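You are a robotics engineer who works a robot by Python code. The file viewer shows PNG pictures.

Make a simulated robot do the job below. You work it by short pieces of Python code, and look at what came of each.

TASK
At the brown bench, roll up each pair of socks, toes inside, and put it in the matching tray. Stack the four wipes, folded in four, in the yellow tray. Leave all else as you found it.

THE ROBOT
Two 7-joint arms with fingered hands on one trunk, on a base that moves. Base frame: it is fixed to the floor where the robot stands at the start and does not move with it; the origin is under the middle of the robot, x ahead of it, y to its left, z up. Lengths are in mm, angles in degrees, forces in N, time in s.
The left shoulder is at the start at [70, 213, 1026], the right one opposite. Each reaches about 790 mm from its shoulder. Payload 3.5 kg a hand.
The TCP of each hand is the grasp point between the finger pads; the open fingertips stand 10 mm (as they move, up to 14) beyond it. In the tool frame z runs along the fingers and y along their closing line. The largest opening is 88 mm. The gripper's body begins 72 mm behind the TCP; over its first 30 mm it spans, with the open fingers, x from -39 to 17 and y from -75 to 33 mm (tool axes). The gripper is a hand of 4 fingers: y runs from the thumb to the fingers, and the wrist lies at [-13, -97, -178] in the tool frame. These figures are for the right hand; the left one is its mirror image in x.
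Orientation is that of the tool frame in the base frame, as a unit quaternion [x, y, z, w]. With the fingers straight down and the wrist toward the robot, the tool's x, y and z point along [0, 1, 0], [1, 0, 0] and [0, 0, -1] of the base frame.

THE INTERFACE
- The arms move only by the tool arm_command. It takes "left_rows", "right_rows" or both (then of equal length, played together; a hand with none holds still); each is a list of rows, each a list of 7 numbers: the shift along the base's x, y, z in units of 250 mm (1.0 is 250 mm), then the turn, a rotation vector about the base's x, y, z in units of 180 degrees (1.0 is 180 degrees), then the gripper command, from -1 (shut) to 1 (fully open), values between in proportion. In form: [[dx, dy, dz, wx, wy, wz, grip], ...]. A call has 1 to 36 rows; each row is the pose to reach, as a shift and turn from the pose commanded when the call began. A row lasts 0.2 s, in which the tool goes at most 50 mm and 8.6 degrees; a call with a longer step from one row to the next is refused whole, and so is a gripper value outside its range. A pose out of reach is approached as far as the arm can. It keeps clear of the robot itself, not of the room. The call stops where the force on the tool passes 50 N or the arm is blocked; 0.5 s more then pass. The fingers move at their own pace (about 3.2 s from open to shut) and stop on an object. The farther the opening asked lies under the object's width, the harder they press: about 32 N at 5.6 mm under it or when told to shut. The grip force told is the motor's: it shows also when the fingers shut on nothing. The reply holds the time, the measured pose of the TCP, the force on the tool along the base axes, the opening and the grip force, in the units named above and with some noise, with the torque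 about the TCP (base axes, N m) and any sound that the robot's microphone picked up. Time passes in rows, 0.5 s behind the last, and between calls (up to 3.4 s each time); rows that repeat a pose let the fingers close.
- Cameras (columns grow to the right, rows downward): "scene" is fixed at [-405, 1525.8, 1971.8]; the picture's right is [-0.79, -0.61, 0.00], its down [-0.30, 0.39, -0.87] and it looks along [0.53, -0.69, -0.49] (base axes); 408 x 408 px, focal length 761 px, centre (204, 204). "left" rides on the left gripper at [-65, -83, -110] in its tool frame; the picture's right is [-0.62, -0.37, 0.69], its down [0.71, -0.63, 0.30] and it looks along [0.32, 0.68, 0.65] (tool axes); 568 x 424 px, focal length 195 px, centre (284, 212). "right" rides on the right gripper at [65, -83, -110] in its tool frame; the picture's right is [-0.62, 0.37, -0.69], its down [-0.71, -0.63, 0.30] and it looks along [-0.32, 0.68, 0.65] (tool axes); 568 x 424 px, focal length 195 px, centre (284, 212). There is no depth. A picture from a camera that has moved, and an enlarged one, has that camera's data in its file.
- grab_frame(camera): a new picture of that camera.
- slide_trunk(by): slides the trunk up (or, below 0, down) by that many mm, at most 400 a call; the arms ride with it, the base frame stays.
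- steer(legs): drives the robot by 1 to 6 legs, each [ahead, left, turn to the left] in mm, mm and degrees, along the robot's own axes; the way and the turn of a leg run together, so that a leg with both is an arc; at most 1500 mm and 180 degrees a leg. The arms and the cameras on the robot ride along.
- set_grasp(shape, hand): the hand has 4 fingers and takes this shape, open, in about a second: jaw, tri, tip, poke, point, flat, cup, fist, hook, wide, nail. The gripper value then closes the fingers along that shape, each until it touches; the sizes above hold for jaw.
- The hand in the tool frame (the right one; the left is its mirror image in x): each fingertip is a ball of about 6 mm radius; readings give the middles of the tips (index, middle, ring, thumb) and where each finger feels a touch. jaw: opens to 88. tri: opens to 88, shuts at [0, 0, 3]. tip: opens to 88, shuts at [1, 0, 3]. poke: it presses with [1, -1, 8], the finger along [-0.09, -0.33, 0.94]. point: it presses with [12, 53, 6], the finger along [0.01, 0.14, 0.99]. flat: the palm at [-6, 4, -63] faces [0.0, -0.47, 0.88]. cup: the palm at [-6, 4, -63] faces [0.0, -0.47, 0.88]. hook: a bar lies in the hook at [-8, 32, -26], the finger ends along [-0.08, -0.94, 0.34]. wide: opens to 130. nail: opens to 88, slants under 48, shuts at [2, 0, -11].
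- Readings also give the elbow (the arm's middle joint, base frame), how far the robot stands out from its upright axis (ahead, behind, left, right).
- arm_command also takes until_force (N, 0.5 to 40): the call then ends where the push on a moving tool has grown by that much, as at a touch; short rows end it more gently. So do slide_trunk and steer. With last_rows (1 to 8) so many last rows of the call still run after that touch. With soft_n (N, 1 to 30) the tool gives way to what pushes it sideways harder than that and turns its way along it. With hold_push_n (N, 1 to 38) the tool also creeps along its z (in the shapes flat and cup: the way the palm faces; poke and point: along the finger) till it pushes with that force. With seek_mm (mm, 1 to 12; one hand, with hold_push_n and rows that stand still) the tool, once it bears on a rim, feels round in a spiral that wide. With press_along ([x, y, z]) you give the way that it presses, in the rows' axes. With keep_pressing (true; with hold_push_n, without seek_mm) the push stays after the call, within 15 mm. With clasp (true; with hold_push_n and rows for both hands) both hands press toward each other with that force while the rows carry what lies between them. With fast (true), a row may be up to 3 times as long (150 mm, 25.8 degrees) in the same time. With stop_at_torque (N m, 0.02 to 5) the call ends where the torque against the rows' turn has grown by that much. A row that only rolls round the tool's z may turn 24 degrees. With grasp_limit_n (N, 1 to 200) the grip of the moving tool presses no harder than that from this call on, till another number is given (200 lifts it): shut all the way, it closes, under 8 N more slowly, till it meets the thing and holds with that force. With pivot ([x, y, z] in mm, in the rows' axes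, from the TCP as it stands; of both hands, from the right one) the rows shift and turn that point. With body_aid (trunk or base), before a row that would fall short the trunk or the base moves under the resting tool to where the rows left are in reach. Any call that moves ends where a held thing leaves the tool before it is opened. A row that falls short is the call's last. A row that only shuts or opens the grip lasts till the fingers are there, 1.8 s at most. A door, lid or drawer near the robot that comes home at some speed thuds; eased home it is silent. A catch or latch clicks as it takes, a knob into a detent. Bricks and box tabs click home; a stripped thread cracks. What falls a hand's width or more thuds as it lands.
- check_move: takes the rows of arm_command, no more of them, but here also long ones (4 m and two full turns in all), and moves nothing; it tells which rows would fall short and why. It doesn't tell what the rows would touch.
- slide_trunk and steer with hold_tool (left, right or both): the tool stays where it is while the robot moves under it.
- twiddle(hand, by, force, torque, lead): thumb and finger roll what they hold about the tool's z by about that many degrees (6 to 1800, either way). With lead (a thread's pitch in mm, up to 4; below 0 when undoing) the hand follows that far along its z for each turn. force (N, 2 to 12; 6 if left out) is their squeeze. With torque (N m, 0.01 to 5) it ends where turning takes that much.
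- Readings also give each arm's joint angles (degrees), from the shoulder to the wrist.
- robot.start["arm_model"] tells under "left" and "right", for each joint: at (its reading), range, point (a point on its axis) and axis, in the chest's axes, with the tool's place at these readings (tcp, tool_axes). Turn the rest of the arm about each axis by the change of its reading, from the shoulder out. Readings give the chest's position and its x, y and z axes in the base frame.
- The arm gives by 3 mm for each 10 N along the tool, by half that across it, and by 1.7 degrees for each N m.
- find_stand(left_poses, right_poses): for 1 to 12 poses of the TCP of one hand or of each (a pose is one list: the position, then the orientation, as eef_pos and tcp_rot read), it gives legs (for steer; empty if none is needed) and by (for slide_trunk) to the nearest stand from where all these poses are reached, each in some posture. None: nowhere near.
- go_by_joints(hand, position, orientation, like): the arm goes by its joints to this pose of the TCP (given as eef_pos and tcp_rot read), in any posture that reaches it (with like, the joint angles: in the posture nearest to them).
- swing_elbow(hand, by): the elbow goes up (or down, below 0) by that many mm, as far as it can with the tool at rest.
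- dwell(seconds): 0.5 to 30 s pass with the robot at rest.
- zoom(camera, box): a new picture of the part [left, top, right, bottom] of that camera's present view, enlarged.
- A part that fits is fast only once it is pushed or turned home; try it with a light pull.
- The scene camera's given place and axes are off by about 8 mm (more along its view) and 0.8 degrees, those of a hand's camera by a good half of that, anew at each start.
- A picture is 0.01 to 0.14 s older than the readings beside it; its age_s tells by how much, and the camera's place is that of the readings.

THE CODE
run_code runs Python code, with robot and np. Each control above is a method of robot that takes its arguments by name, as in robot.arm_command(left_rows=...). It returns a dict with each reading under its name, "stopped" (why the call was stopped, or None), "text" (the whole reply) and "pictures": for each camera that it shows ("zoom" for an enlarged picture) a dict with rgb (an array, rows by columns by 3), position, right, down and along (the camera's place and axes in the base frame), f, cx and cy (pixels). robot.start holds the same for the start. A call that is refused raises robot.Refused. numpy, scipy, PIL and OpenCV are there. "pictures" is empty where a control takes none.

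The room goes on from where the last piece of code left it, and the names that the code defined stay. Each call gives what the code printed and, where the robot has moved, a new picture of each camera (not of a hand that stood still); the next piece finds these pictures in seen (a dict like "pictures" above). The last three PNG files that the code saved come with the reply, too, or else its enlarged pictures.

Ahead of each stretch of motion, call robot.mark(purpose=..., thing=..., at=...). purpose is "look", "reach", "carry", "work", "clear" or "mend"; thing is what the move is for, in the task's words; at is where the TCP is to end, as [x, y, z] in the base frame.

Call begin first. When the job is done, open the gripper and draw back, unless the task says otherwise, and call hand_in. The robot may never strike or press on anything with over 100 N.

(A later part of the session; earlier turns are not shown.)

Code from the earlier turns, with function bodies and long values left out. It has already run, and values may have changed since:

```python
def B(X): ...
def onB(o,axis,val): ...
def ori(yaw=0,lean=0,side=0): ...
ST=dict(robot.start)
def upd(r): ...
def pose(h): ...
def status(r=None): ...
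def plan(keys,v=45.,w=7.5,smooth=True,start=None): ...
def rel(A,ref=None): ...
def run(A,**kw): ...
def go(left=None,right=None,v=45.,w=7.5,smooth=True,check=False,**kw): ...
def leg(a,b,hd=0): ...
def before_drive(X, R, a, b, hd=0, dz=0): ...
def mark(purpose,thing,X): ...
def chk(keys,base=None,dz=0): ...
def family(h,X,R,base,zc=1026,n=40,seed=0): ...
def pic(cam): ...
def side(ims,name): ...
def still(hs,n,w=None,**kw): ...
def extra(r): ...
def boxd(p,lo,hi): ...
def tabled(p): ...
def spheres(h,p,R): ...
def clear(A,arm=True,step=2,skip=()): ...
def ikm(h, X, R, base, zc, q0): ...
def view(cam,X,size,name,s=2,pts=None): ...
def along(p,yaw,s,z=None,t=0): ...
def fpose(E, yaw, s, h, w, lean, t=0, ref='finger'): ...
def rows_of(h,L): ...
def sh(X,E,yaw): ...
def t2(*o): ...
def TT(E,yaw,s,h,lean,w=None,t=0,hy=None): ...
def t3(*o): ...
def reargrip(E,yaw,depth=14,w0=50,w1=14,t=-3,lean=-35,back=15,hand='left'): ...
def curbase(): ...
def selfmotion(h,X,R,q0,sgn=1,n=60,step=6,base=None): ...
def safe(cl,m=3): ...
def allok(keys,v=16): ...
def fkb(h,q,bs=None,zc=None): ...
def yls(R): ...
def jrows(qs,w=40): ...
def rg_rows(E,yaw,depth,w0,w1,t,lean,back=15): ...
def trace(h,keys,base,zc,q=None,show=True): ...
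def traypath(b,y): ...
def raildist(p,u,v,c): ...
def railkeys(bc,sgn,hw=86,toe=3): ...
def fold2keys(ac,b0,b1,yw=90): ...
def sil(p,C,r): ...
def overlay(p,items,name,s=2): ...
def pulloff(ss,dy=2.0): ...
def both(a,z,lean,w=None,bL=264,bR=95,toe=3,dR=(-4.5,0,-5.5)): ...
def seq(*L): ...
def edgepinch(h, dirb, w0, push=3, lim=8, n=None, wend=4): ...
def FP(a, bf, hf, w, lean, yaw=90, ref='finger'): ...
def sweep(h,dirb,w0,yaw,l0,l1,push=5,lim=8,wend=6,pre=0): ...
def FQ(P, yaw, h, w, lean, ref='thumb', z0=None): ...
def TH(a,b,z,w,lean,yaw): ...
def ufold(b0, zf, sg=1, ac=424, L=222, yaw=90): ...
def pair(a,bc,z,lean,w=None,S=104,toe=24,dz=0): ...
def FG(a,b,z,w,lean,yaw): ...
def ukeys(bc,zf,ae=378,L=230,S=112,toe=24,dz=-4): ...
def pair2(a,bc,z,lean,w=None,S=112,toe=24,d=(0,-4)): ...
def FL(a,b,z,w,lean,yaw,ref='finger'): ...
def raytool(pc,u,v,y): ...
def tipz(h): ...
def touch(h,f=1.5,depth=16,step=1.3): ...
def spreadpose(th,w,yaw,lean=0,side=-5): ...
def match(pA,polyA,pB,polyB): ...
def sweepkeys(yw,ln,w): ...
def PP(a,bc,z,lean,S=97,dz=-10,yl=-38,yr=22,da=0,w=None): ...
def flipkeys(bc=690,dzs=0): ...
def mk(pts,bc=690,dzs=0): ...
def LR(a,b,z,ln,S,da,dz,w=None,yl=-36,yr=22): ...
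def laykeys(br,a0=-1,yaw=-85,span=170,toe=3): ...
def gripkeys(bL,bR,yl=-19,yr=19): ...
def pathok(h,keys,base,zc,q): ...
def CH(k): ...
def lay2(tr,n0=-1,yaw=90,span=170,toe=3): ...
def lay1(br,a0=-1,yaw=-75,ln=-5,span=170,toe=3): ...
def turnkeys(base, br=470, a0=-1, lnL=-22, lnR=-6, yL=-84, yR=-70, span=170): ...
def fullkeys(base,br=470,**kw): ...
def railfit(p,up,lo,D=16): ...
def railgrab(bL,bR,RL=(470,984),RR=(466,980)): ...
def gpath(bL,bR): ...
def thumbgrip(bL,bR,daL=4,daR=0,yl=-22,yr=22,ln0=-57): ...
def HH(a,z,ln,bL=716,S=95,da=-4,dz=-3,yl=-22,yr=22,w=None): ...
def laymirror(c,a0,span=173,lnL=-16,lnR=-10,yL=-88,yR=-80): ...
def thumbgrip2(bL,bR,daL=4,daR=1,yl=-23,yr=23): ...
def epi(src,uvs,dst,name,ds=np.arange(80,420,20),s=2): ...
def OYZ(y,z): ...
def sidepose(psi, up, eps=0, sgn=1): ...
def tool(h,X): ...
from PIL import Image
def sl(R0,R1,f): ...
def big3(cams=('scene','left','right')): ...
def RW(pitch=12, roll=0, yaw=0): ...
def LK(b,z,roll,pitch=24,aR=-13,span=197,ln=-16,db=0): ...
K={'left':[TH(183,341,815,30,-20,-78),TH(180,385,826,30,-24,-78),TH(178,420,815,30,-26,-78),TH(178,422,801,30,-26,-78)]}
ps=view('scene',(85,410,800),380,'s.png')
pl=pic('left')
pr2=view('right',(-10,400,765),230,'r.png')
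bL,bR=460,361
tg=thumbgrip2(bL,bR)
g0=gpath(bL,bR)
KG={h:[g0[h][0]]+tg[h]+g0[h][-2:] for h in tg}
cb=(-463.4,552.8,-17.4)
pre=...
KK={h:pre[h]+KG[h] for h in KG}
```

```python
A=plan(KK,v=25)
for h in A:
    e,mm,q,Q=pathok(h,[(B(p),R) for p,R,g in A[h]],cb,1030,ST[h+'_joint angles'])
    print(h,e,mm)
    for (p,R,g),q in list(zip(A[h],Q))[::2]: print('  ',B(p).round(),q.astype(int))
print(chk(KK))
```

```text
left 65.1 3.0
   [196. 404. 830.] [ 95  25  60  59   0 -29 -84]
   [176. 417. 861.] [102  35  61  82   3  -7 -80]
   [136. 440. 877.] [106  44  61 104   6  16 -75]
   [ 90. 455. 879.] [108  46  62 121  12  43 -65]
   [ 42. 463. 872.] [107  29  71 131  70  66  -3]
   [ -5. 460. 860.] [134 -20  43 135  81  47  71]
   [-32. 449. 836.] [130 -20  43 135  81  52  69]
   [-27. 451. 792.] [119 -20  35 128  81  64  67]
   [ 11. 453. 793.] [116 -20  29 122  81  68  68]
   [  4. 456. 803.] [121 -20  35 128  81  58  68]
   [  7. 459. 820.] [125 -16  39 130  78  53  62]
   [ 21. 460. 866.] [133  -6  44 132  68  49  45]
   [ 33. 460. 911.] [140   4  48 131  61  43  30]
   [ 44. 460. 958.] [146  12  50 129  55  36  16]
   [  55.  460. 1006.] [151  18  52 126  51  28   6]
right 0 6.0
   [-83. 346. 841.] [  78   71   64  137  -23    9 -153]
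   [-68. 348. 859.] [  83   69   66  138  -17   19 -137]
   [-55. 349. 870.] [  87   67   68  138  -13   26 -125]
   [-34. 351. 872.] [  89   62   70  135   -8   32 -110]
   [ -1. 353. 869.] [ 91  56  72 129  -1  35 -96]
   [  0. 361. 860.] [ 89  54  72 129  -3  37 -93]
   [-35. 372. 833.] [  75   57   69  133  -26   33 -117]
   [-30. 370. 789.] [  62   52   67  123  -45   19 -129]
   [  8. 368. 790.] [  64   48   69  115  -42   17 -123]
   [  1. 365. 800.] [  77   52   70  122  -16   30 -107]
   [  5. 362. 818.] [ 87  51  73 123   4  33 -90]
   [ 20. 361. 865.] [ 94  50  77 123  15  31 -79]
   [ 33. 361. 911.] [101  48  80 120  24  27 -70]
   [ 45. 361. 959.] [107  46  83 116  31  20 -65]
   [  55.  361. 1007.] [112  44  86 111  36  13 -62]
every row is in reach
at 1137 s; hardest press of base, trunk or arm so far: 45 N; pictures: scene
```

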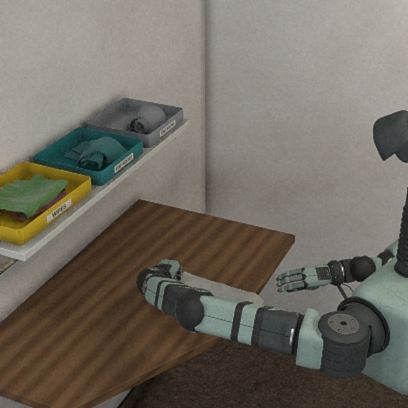

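```python
gb=(-550,500,-7)
tgt={h:before_drive(g0[h][0][0],g0[h][0][1],*gb) for h in g0};print({h:tgt[h][0].round() for h in tgt})
pL,RL0=pose('left');pR,RR0=pose('right')
K={'left':[TH(192,423,822,34,-26,-78),((150,412,862),sl(RL0,tgt['left'][1],.5),52),(tuple(tgt['left'][0]),tgt['left'][1],68)],
   'right':[((-84,340,842),sl(RR0,tgt['right'][1],.1),44),((-25,322,872),sl(RR0,tgt['right'][1],.55),56),(tuple(tgt['right'][0]),tgt['right'][1],68)]}
if allok(K):
    mark('reach','white wipe',g0['left'][0][0])
    go(**K,v=[16,28,28]);upd(robot.steer(legs=[leg(*gb)]));status()
ps=view('scene',(85,410,800),380,'s.png');pl=view('left',(20,440,780),260,'l.png');pr=view('right',(20,380,780),260,'r.png')
```

```text
{'left': array([ 81., 417., 865.]), 'right': array([ 62., 310., 865.])}
left [ 11.7 465.1 862.7] yaw/lean/side [-19. -35.   0.] w 68.4 gf 0.2 F [-0.7, -0.2, -1.0] q [97, 32, 76, 118, 36, 66, -44] elbow [-175.8  802.1 1055.9]
right [ 11.5 355.4 864.7] yaw/lean/side [ 18.8 -34.8   0.1] w 69.3 gf 0.1 F [0.4, 2.1, 1.1] q [91, 50, 77, 117, 8, 40, -81] elbow [-322.4   50.6 1026.9]
t 1141.1 base [-546.8  502.4] -7.0 chest z 1030.5 stopped None
at 1141 s; hardest press of base, trunk or arm so far: 45 N; pictures: scene, right, left, s.png, l.png, r.png
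```

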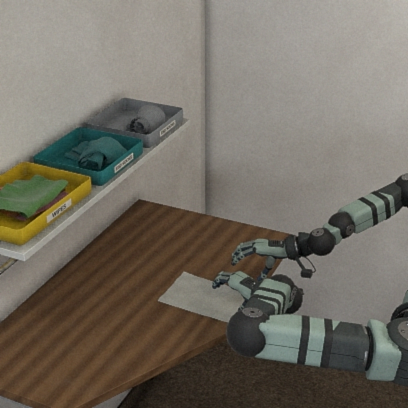

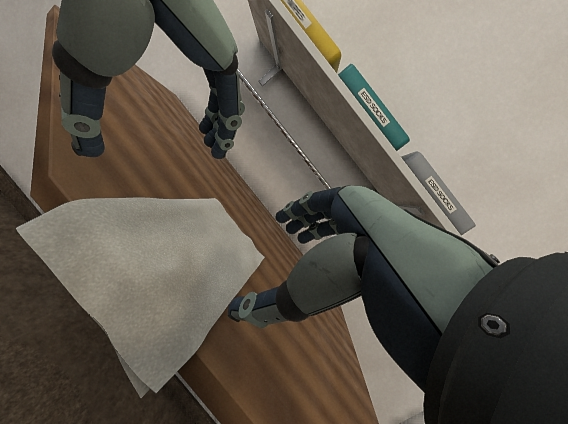

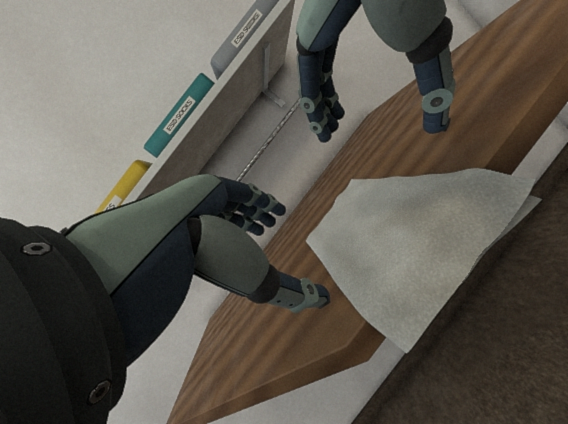

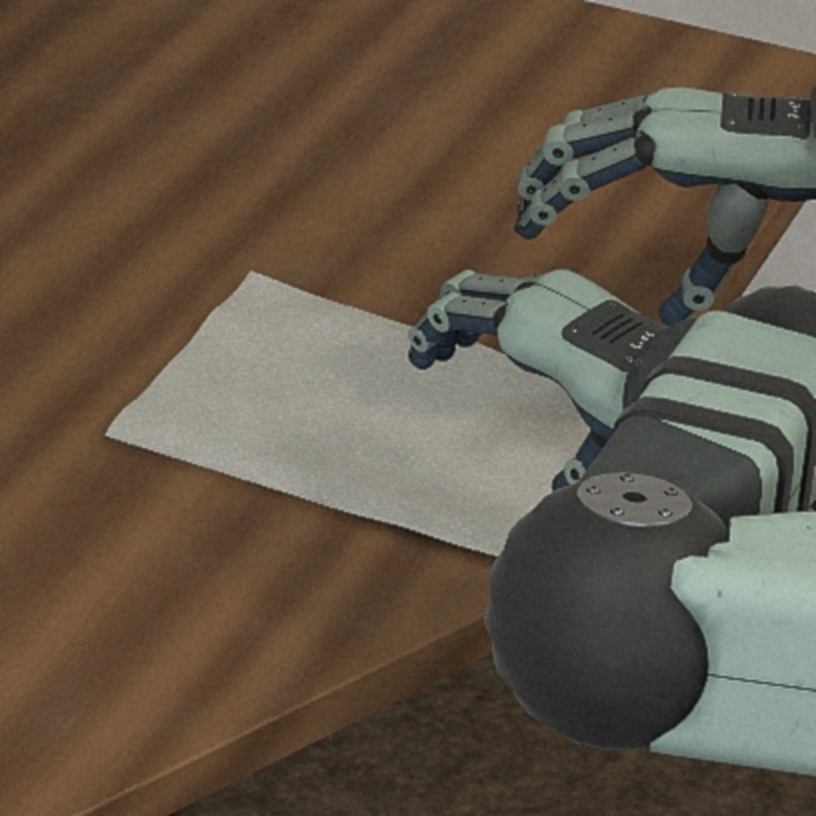

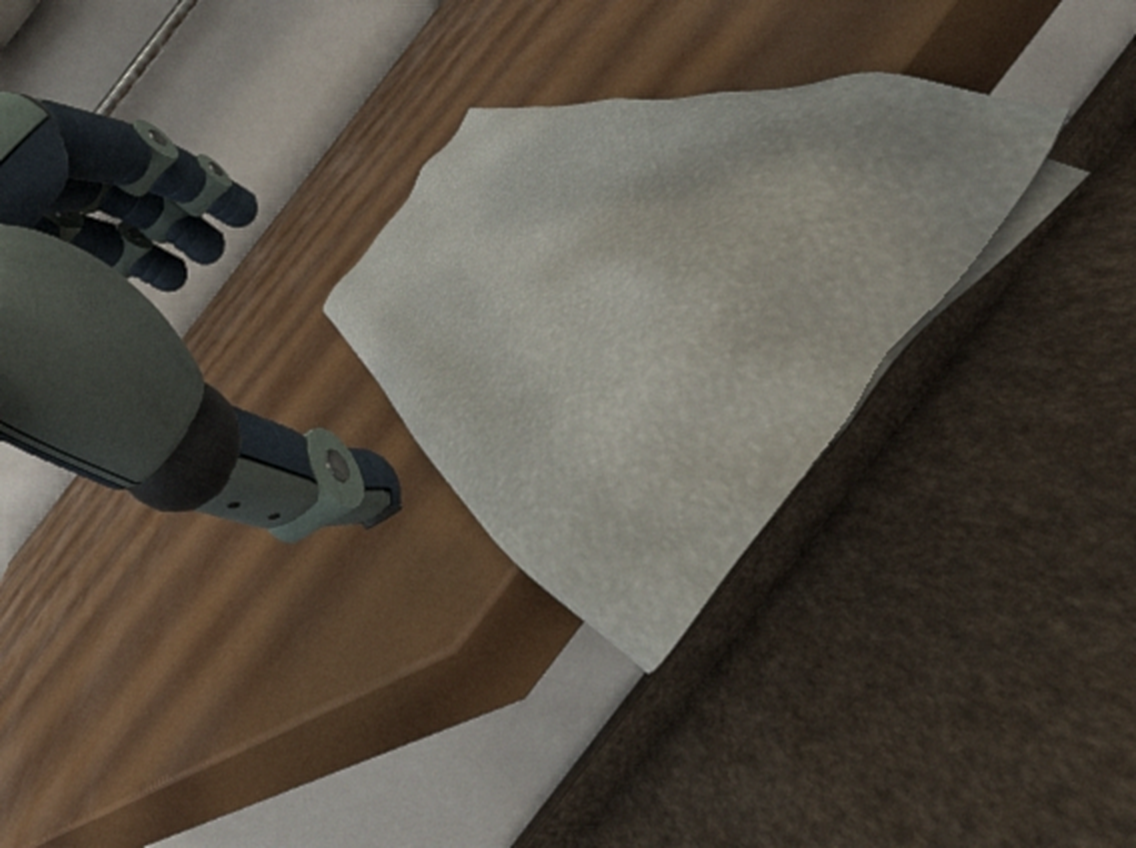

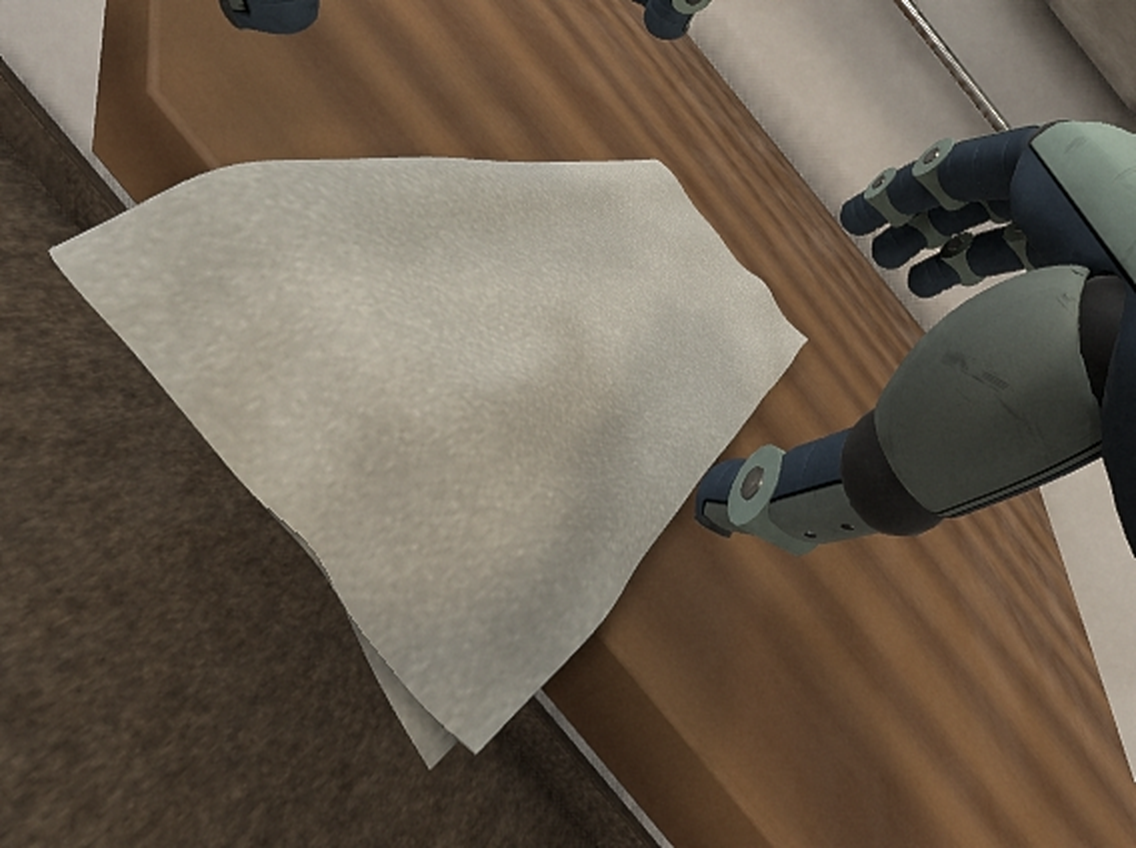

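```python
for n,uv,z in[('ridge@edge',(510,558),785),('bench edge',(480,620),779),('bench edge2',(455,650),779),('far ridge',(324,310),786),('far hem',(469,108),786),('hem@edge',(880,72),786),('bench edge R',(935,30),779)]: print('L',n,onB((pl,uv[0]/2,uv[1]/2),2,z))
for n,uv,z in[('hem@edge',(600,628),785),('bench edge',(640,690),779),('bench edge2',(760,835),779),('ridge@edge',(225,165),786),('chamfer',(152,90),779),('far ridge',(657,160),786),('far hem',(807,340),786)]: print('R',n,onB((pr,uv[0]/2,uv[1]/2),2,z))
for n,a,b in[('ridge tip',(650,672),(50,252)),('upper hem',(1072,108),(477,753)),('lower hem',(1090,173),(430,770))]: print(n,t3((pl,*a),(pr,*b)))
```

```text
L ridge@edge [  3.1 474.5 785. ]
L bench edge [  5.3 491.4 779. ]
L bench edge2 [  5.7 501.  779. ]
L far ridge [213.9 463.9 786. ]
L far hem [232.3 315.9 786. ]
L hem@edge [  3.9 326.9 786. ]
L bench edge R [  6.3 307.5 779. ]
R hem@edge [ -5.5 335.2 785. ]
R bench edge [ -1.9 316.  779. ]
R bench edge2 [ -1.2 269.6 779. ]
R ridge@edge [ -7.2 472.5 786. ]
R chamfer [ -3.2 500.4 779. ]
R far ridge [200.  466.2 786. ]
R far hem [208.9 330.4 786. ]
ridge tip (array([-23.4, 471. , 763. ]), [3.0, 3.0])
upper hem (array([-36.3, 340.8, 784.2]), [1.7, 1.7])
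lower hem (array([-31.3, 341.3, 765.7]), [1.6, 1.6])
at 1141 s; hardest press of base, trunk or arm so far: 45 N; pictures: none, as the robot has not moved
```

```python
bL,bR=460,357
tg=thumbgrip2(bL,bR,daL=4,daR=-1)
if allok(tg,v=10):
    mark('reach','white wipe',tg['left'][-1][0])
    r=go(left=tg['left'][:6],right=tg['right'][:6],v=[22,16,12,9,4.5,4.5]);status()
pl=view('left',(-10,450,785),170,'l.png');pr=view('right',(-10,367,785),170,'r.png')
```

```text
left [  5.4 454.2 801.6] yaw/lean/side [-23.1 -49.1  -0.1] w 41.6 gf 2.9 F [-1.1, -0.8, -1.0] q [116, -8, 16, 113, -7, 84, -18] elbow [-189.   620.3 1131.1]
right [3.000e-01 3.614e+02 7.985e+02] yaw/lean/side [ 23.2 -49.1  -0. ] w 38.0 gf 0.1 F [0.2, 2.8, 1.1] q [71, 48, 68, 110, -40, 27, -116] elbow [-330.    58.7  948. ]
t 1144.7 base [-546.8  502.4] -7.0 chest z 1030.5 stopped None
at 1145 s; hardest press of base, trunk or arm so far: 45 N; pictures: scene, right, left, l.png, r.png
```

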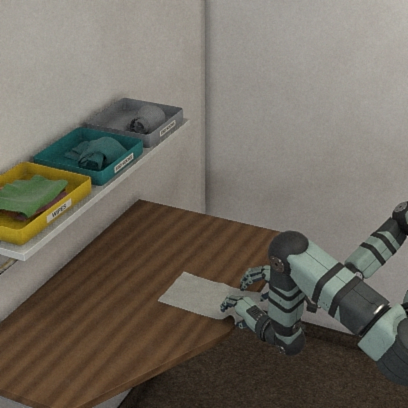

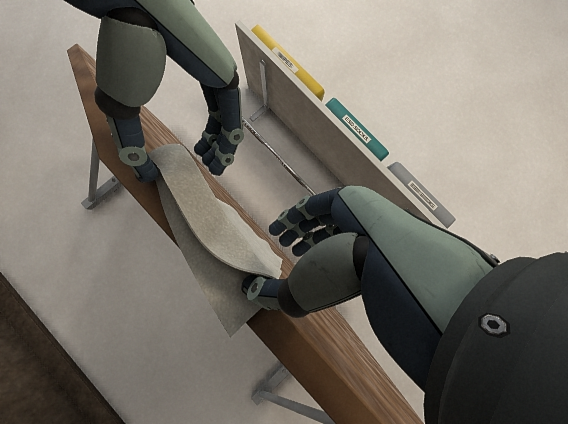

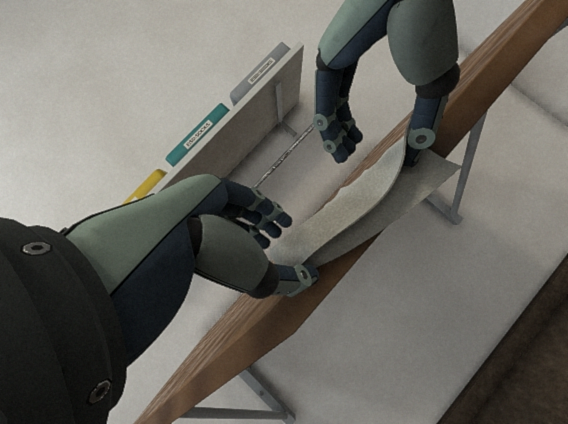

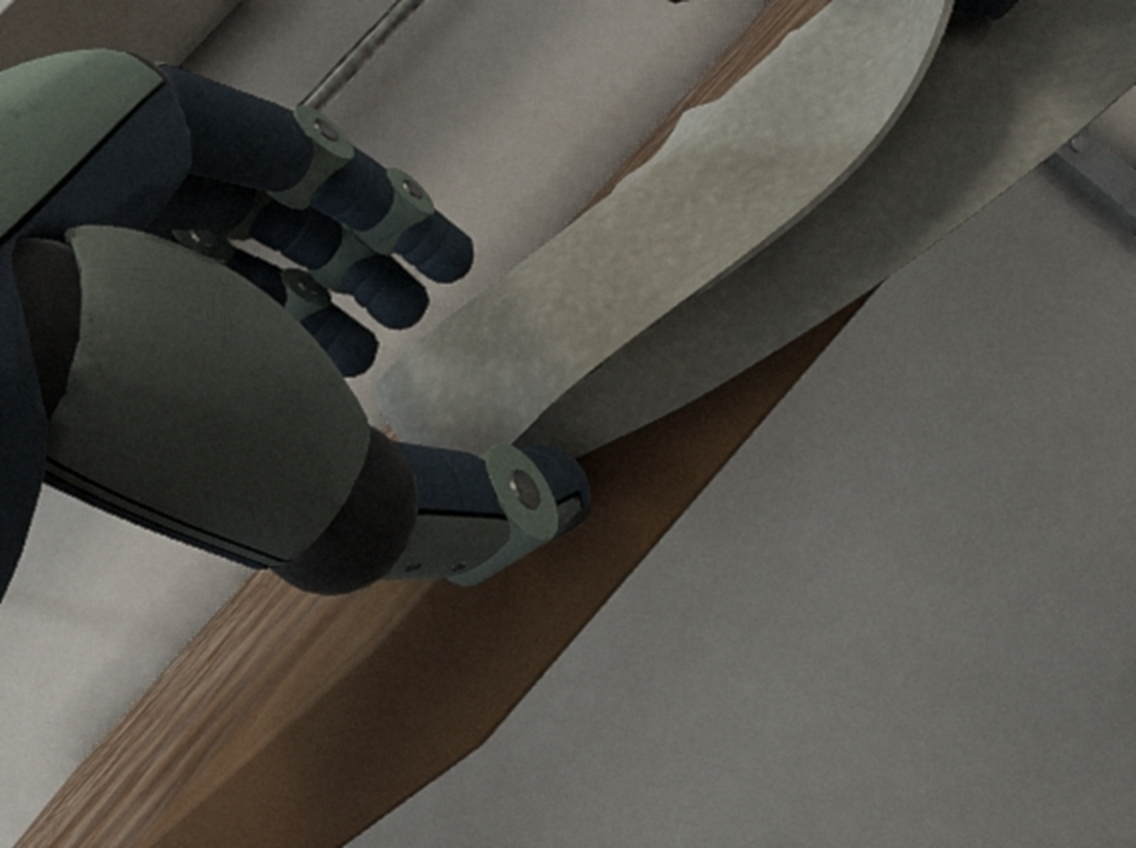

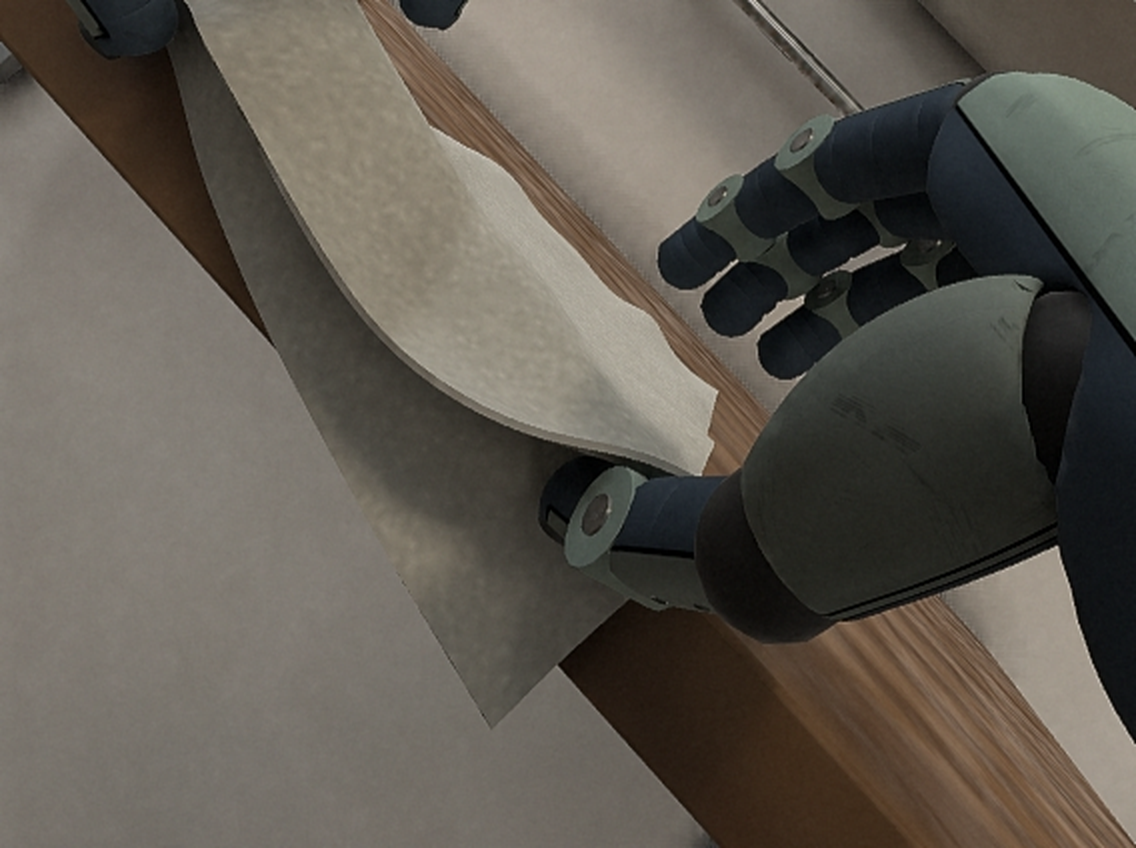

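```python
K={'right':[TH(-45,357,770,56,-51,23),TH(-56,357,748,72,-55,23),TH(-48,357,728,80,-58,23)]}
if allok(K,v=10):
    mark('mend','white wipe',K['right'][-1][0])
    go(**K,v=10);status()
pl=pic('left');Image.fromarray(pl['rgb']).resize((1136,848),Image.LANCZOS).save('l.png');pr=view('right',(-10,367,765),190,'r.png');pl2=view('left',(-15,360,760),170,'l2.png')
```

```text
left [  5.  453.8 801.1] yaw/lean/side [-23.  -49.1  -0.1] w 37.4 gf 0.1 F [-1.0, -0.8, -0.9] q [115, -8, 16, 113, -7, 84, -18] elbow [-188.7  621.4 1130.1]
right [-27.1 365.6 767.6] yaw/lean/side [ 23.1 -58.1  -0.5] w 81.0 gf 0.0 F [0.3, 2.8, 1.1] q [58, 44, 67, 105, -59, 17, -127] elbow [-340.5   74.4  899. ]
t 1147.8 base [-546.8  502.4] -7.0 chest z 1030.4 stopped None
at 1148 s; hardest press of base, trunk or arm so far: 45 N; pictures: scene, right, l.png, r.png, l2.png
```

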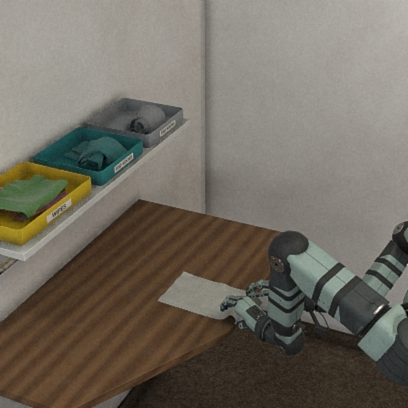

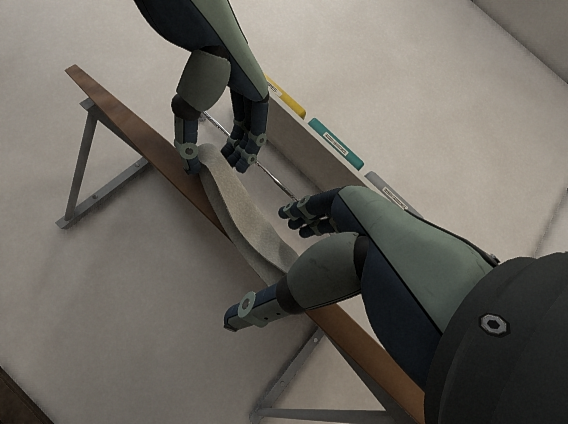

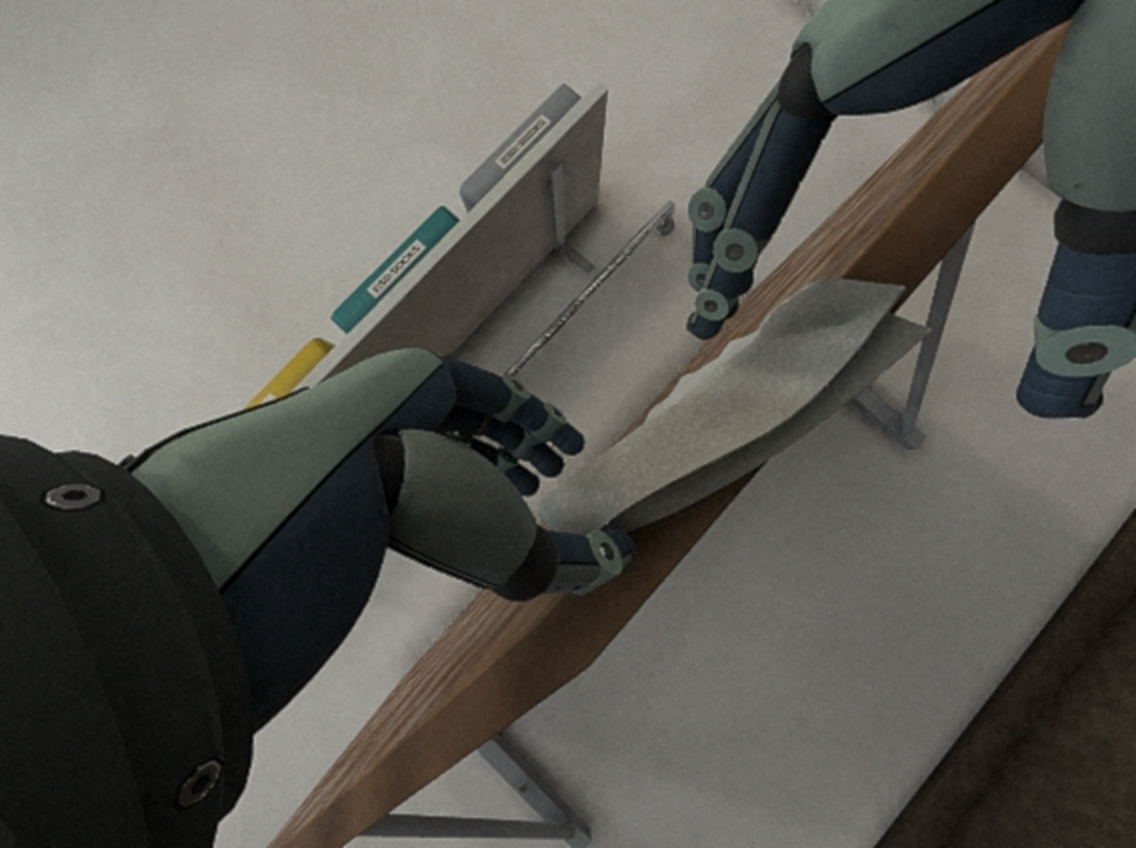

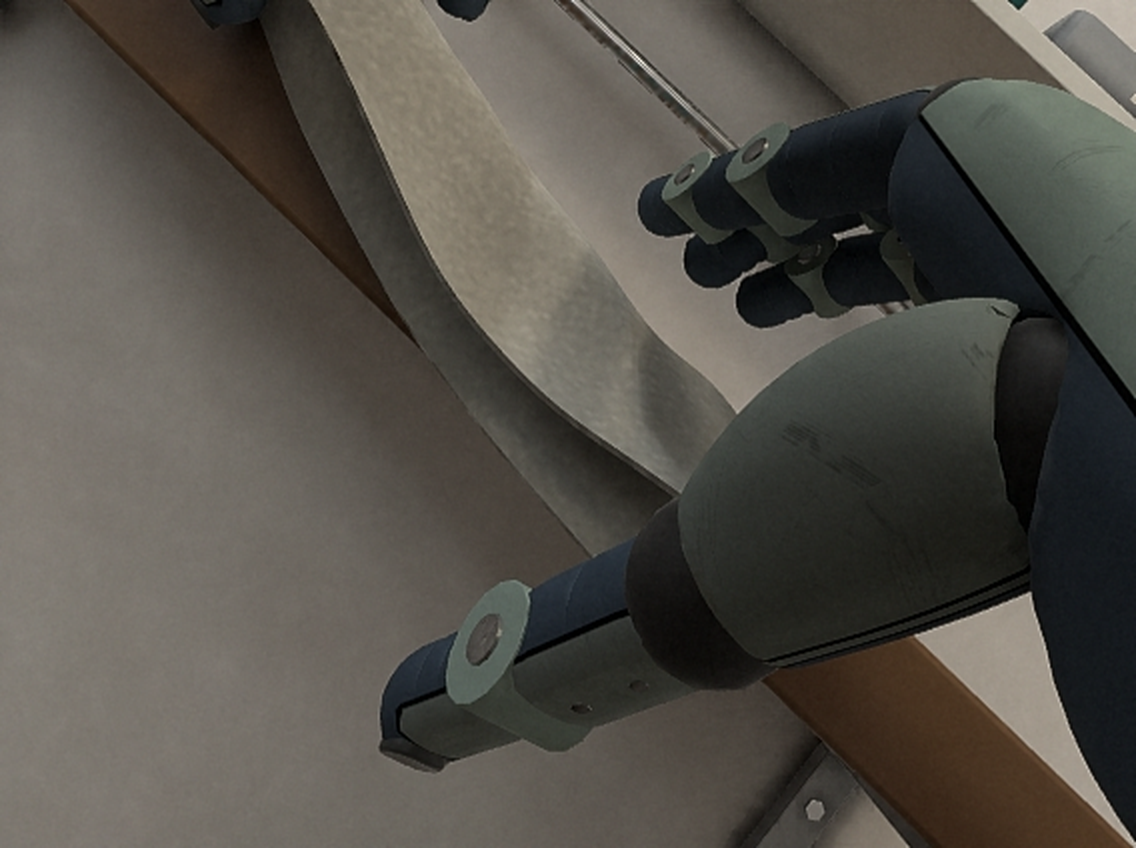

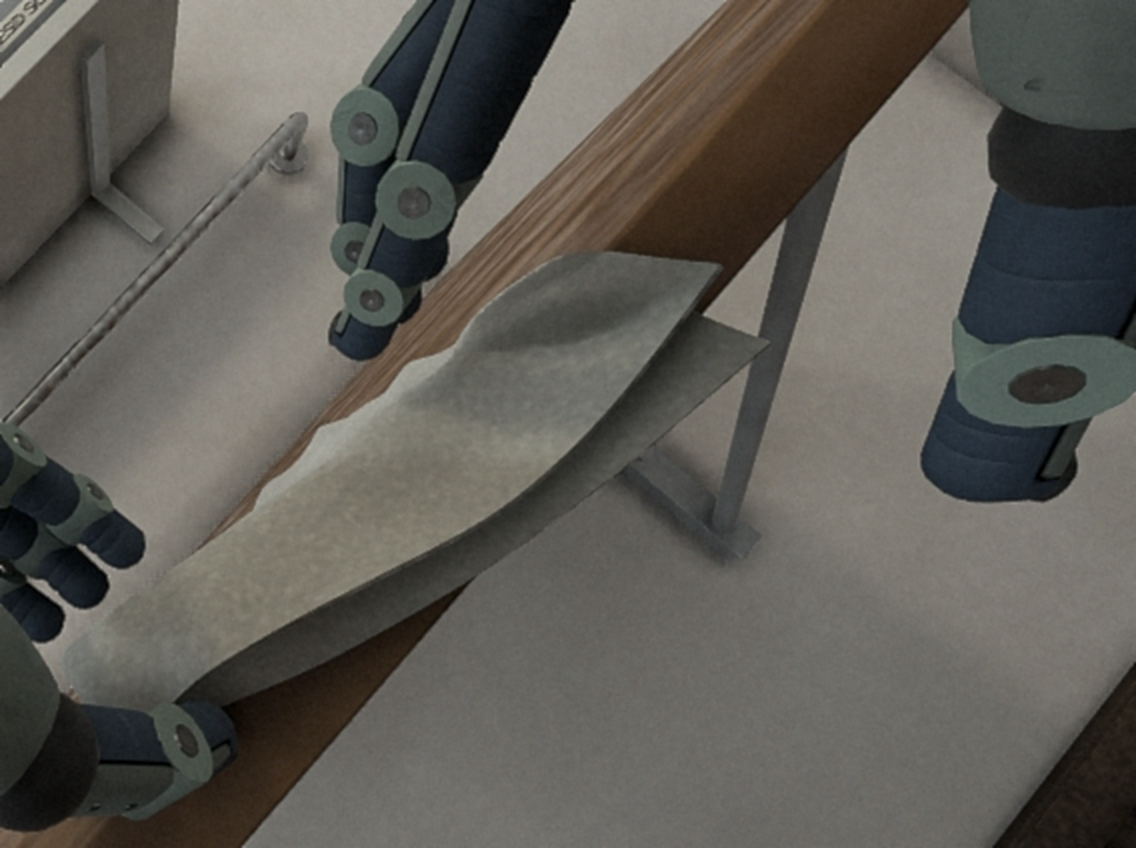

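```python
for uv in[(768,343),(722,265)]: print(onB((pl2,uv[0]/2,uv[1]/2),1,338))
t1=thumbgrip(bL,bR,daL=4,daR=-1.5,yl=-23,yr=23,ln0=-58)
K={'right':t1['right'][:4]+[tg['right'][5]]}
if allok(K,v=8):
    go(**K,v=[11,8,6,5,4.5]);status()
pl=view('left',(-15,380,775),200,'l.png');pr=view('right',(-10,367,785),170,'r.png')
```

```text
[-22.2 338.  756.1]
[-28.5 338.  773.3]
left [  4.9 454.  801.1] yaw/lean/side [-23.1 -49.1  -0.1] w 37.3 gf 0.1 F [-0.7, -0.6, -0.6] q [115, -8, 16, 113, -7, 84, -18] elbow [-188.7  621.4 1130.1]
right [  1.5 362.2 797.9] yaw/lean/side [ 22.6 -48.9   0.7] w 37.1 gf 0.0 F [0.1, 2.7, 1.1] q [71, 47, 68, 110, -39, 28, -114] elbow [-328.8   59.3  949. ]
t 1150.4 base [-546.8  502.4] -7.0 chest z 1030.4 stopped None
at 1150 s; hardest press of base, trunk or arm so far: 45 N; pictures: scene, right, l.png, r.png
```

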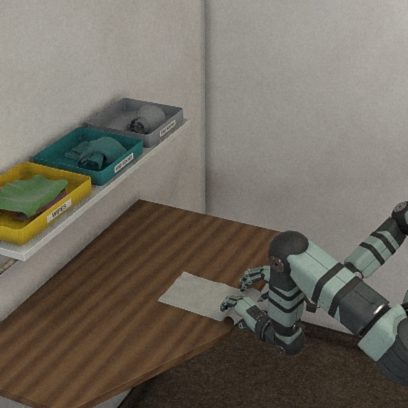

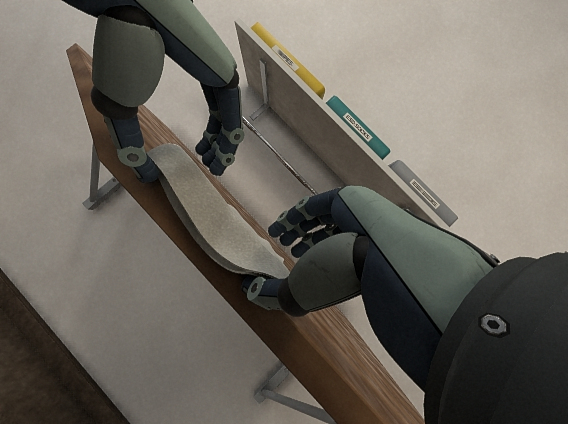

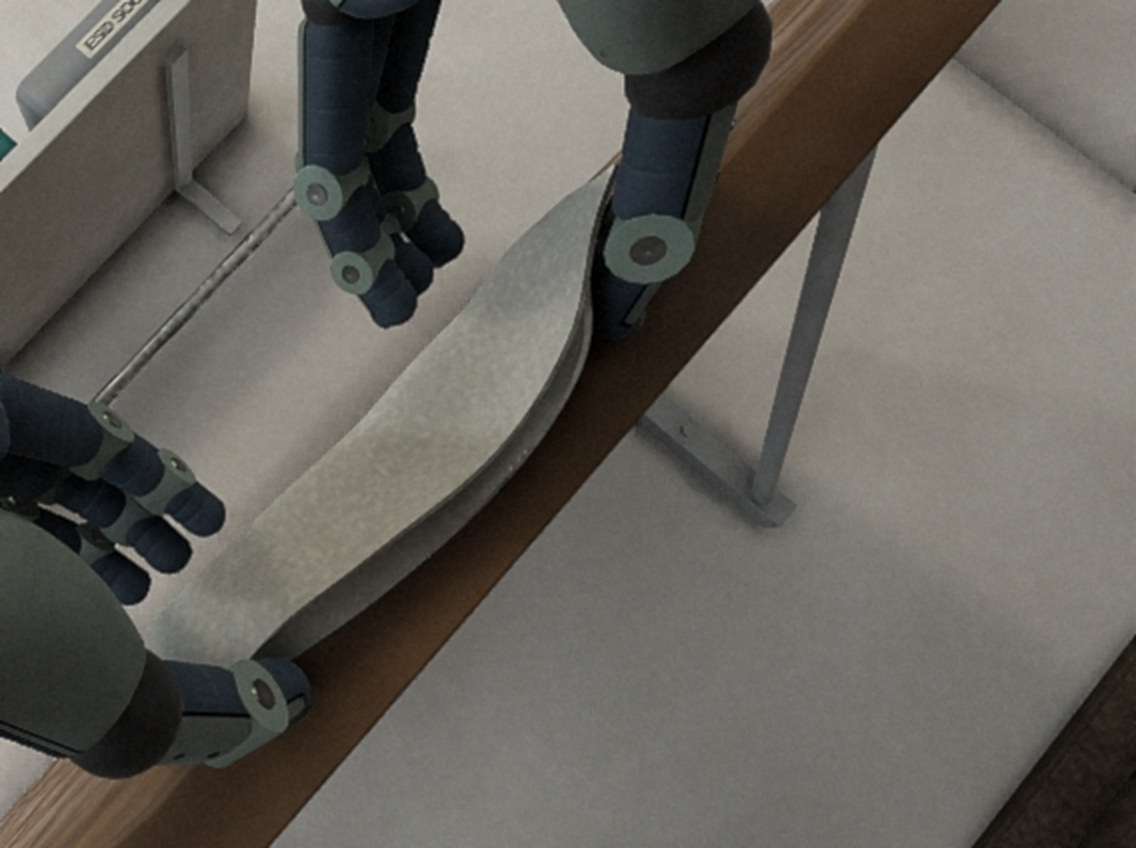

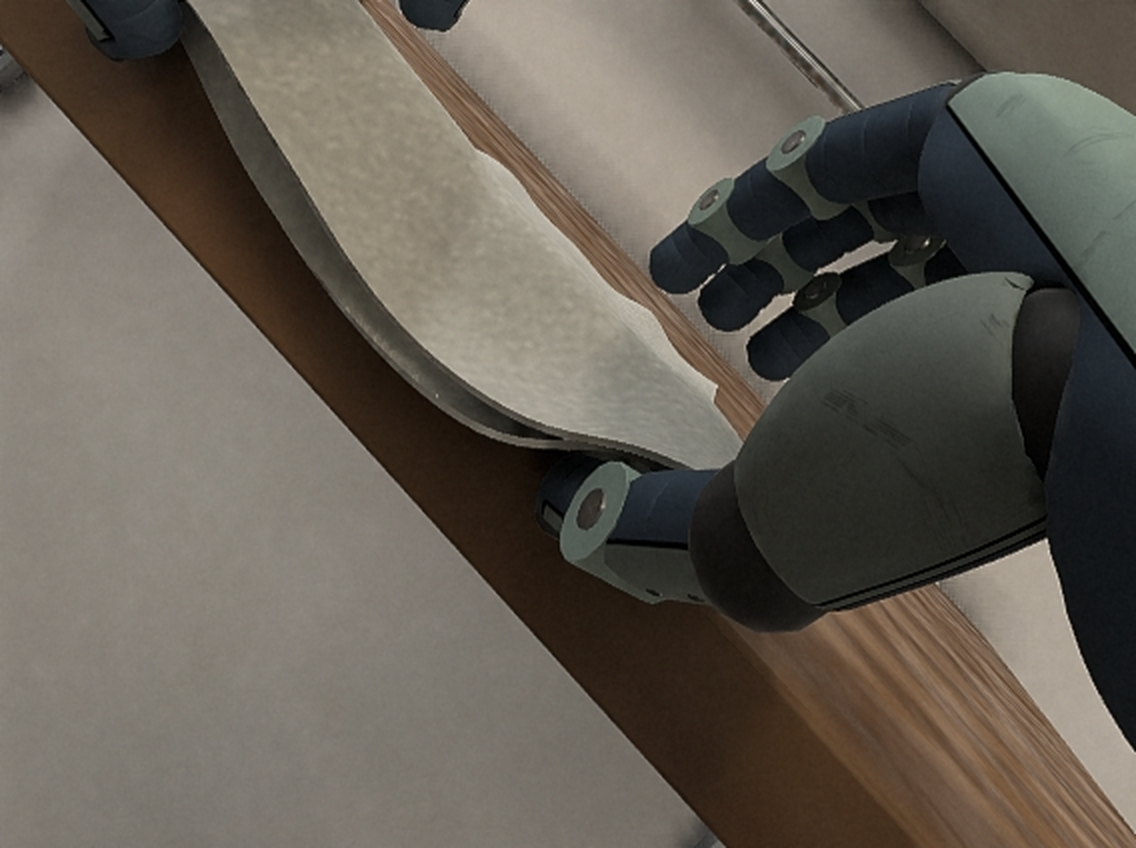

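```python
go(left=tg['left'][6:],right=tg['right'][6:],v=4.5,w=4,grasp_limit_n=8);still(['left','right'],2,0);status()
print(ST['left_touch'],ST['right_touch'])
pl=view('left',(0,450,795),170,'l.png');pr=view('right',(-5,367,795),170,'r.png')
```

```text
left [  1.8 458.1 800.6] yaw/lean/side [-23.3 -30.1   0.2] w 2.0 gf 8.5 F [-0.3, -0.8, -0.6] q [115, 14, 41, 115, 18, 58, -26] elbow [-177.7  724.4 1132. ]
right [ -3.8 360.2 797.4] yaw/lean/side [ 23.1 -29.9  -0.1] w 2.9 gf 8.1 F [0.2, 2.0, 0.8] q [85, 49, 73, 114, 2, 36, -88] elbow [-319.7   53.2 1001.9]
t 1153.0 base [-546.8  502.4] -7.0 chest z 1030.1 stopped None
[[-5.8, 7.5, -4.4], None, None, [0.0, -7.2, -4.6]] [[5.8, 6.0, -2.2], None, None, None]
at 1153 s; hardest press of base, trunk or arm so far: 45 N; pictures: scene, right, left, l.png, r.png
```

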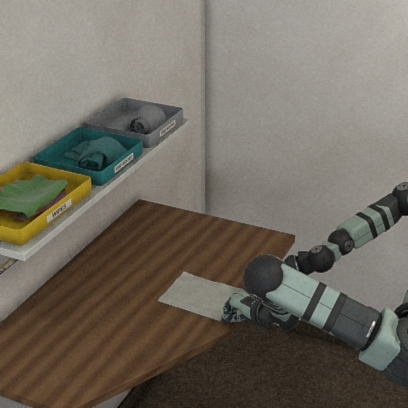

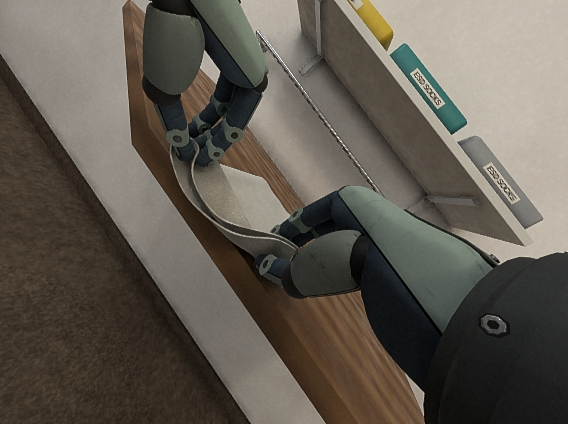

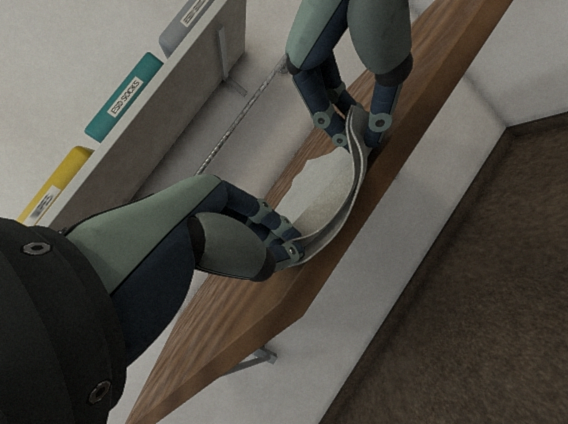

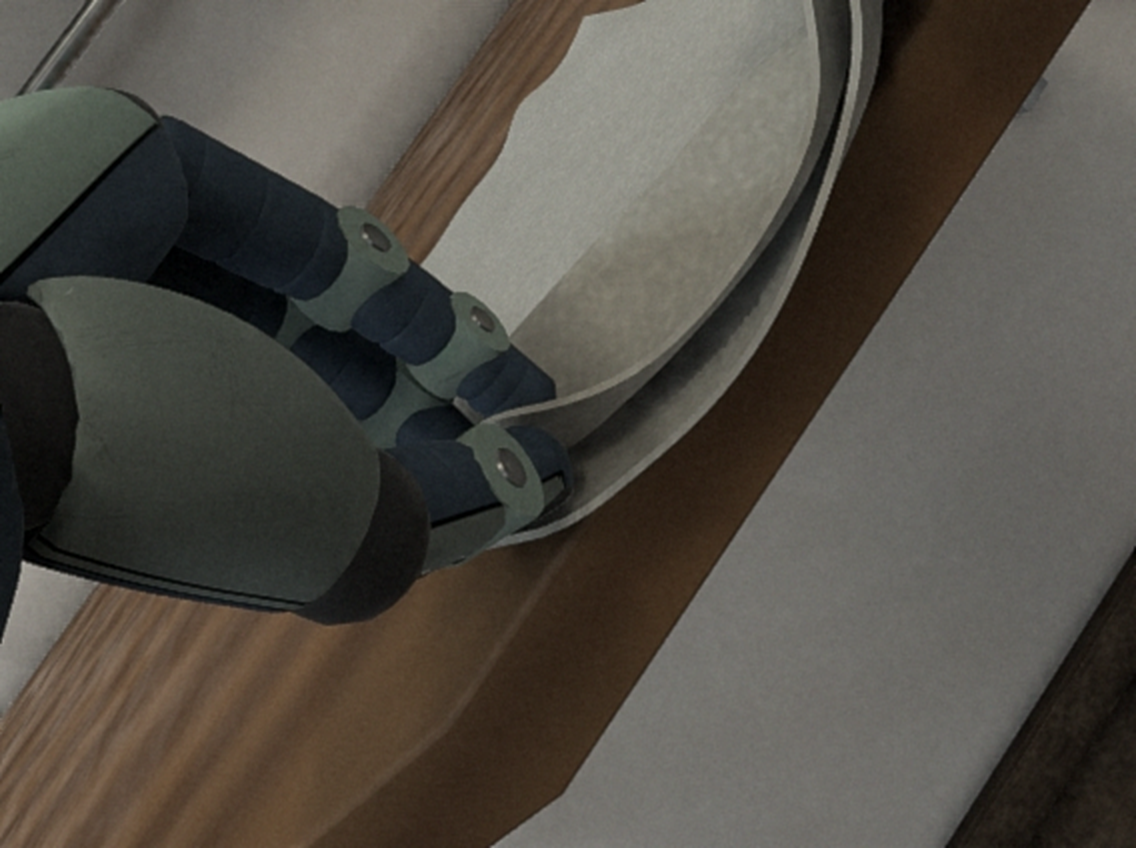

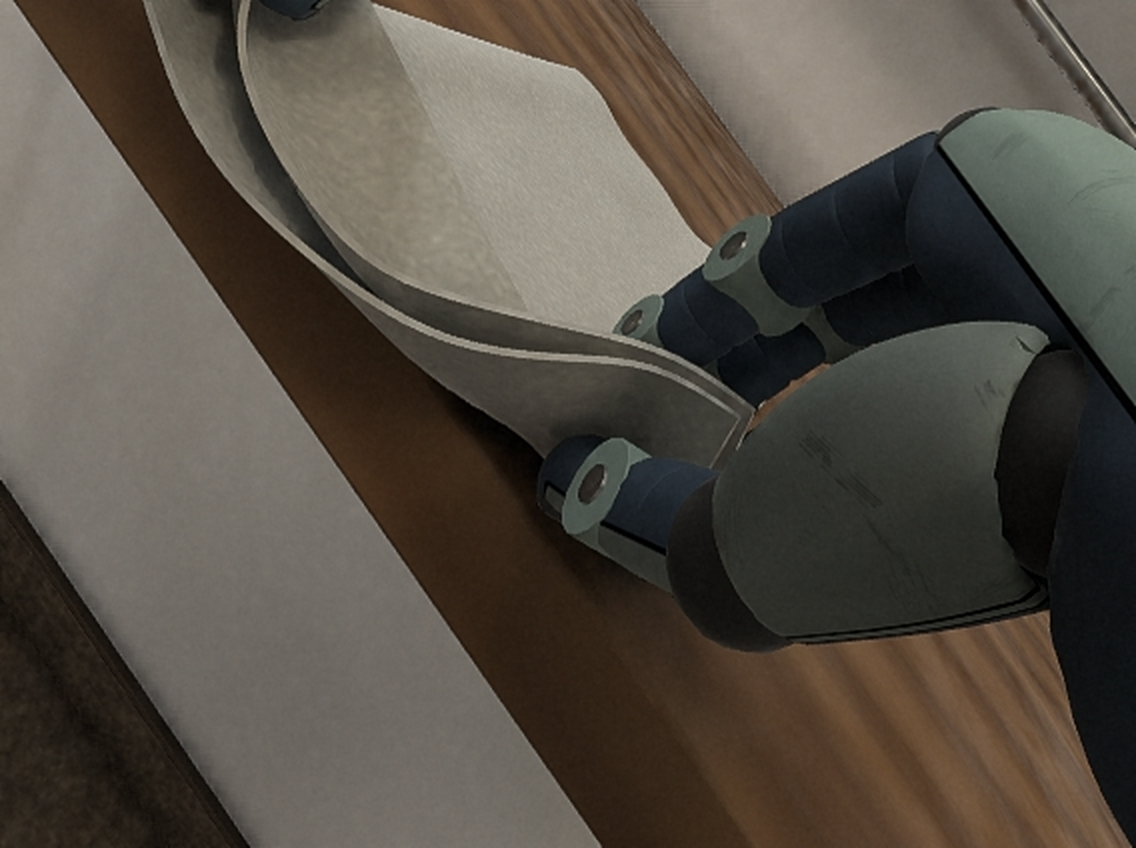

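```python
K={'left':[TH(-6,460,792,16,-38,-23),TH(-22,461,793,36,-46,-23),TH(-48,462,780,56,-50,-23),TH(-50,462,750,72,-54,-23),TH(-36,462,738,78,-56,-23)]}
t1=thumbgrip(462,bR,daL=3,daR=-1.5,yl=-23,yr=23,ln0=-56)
K2={'left':[TH(-5,462,741,76,-55,-23)]+t1['left'][2:4]+tg['left'][5:]}
if allok({'left':K['left']+K2['left']},v=8):
    mark('mend','white wipe',K['left'][-1][0])
    go(**K,v=[5,7,9,10,10],w=5);status()
pl=view('left',(-10,450,775),200,'l.png');pr=view('right',(-10,440,785),200,'r.png')
```

```text
left [-14.1 453.4 777.2] yaw/lean/side [-22.9 -55.7  -0.3] w 76.9 gf 0.1 F [-0.6, -0.8, -1.0] q [108, -14, 12, 111, -9, 97, -15] elbow [-187.6  591.1 1088.9]
right [ -3.9 359.  797.5] yaw/lean/side [ 23.1 -29.9  -0.1] w 0.7 gf 8.0 F [0.1, 2.2, 0.7] q [85, 49, 73, 114, 2, 36, -88] elbow [-321.    53.4 1002. ]
t 1156.3 base [-546.8  502.4] -7.0 chest z 1030.1 stopped None
at 1156 s; hardest press of base, trunk or arm so far: 45 N; pictures: scene, left, l.png, r.png
```

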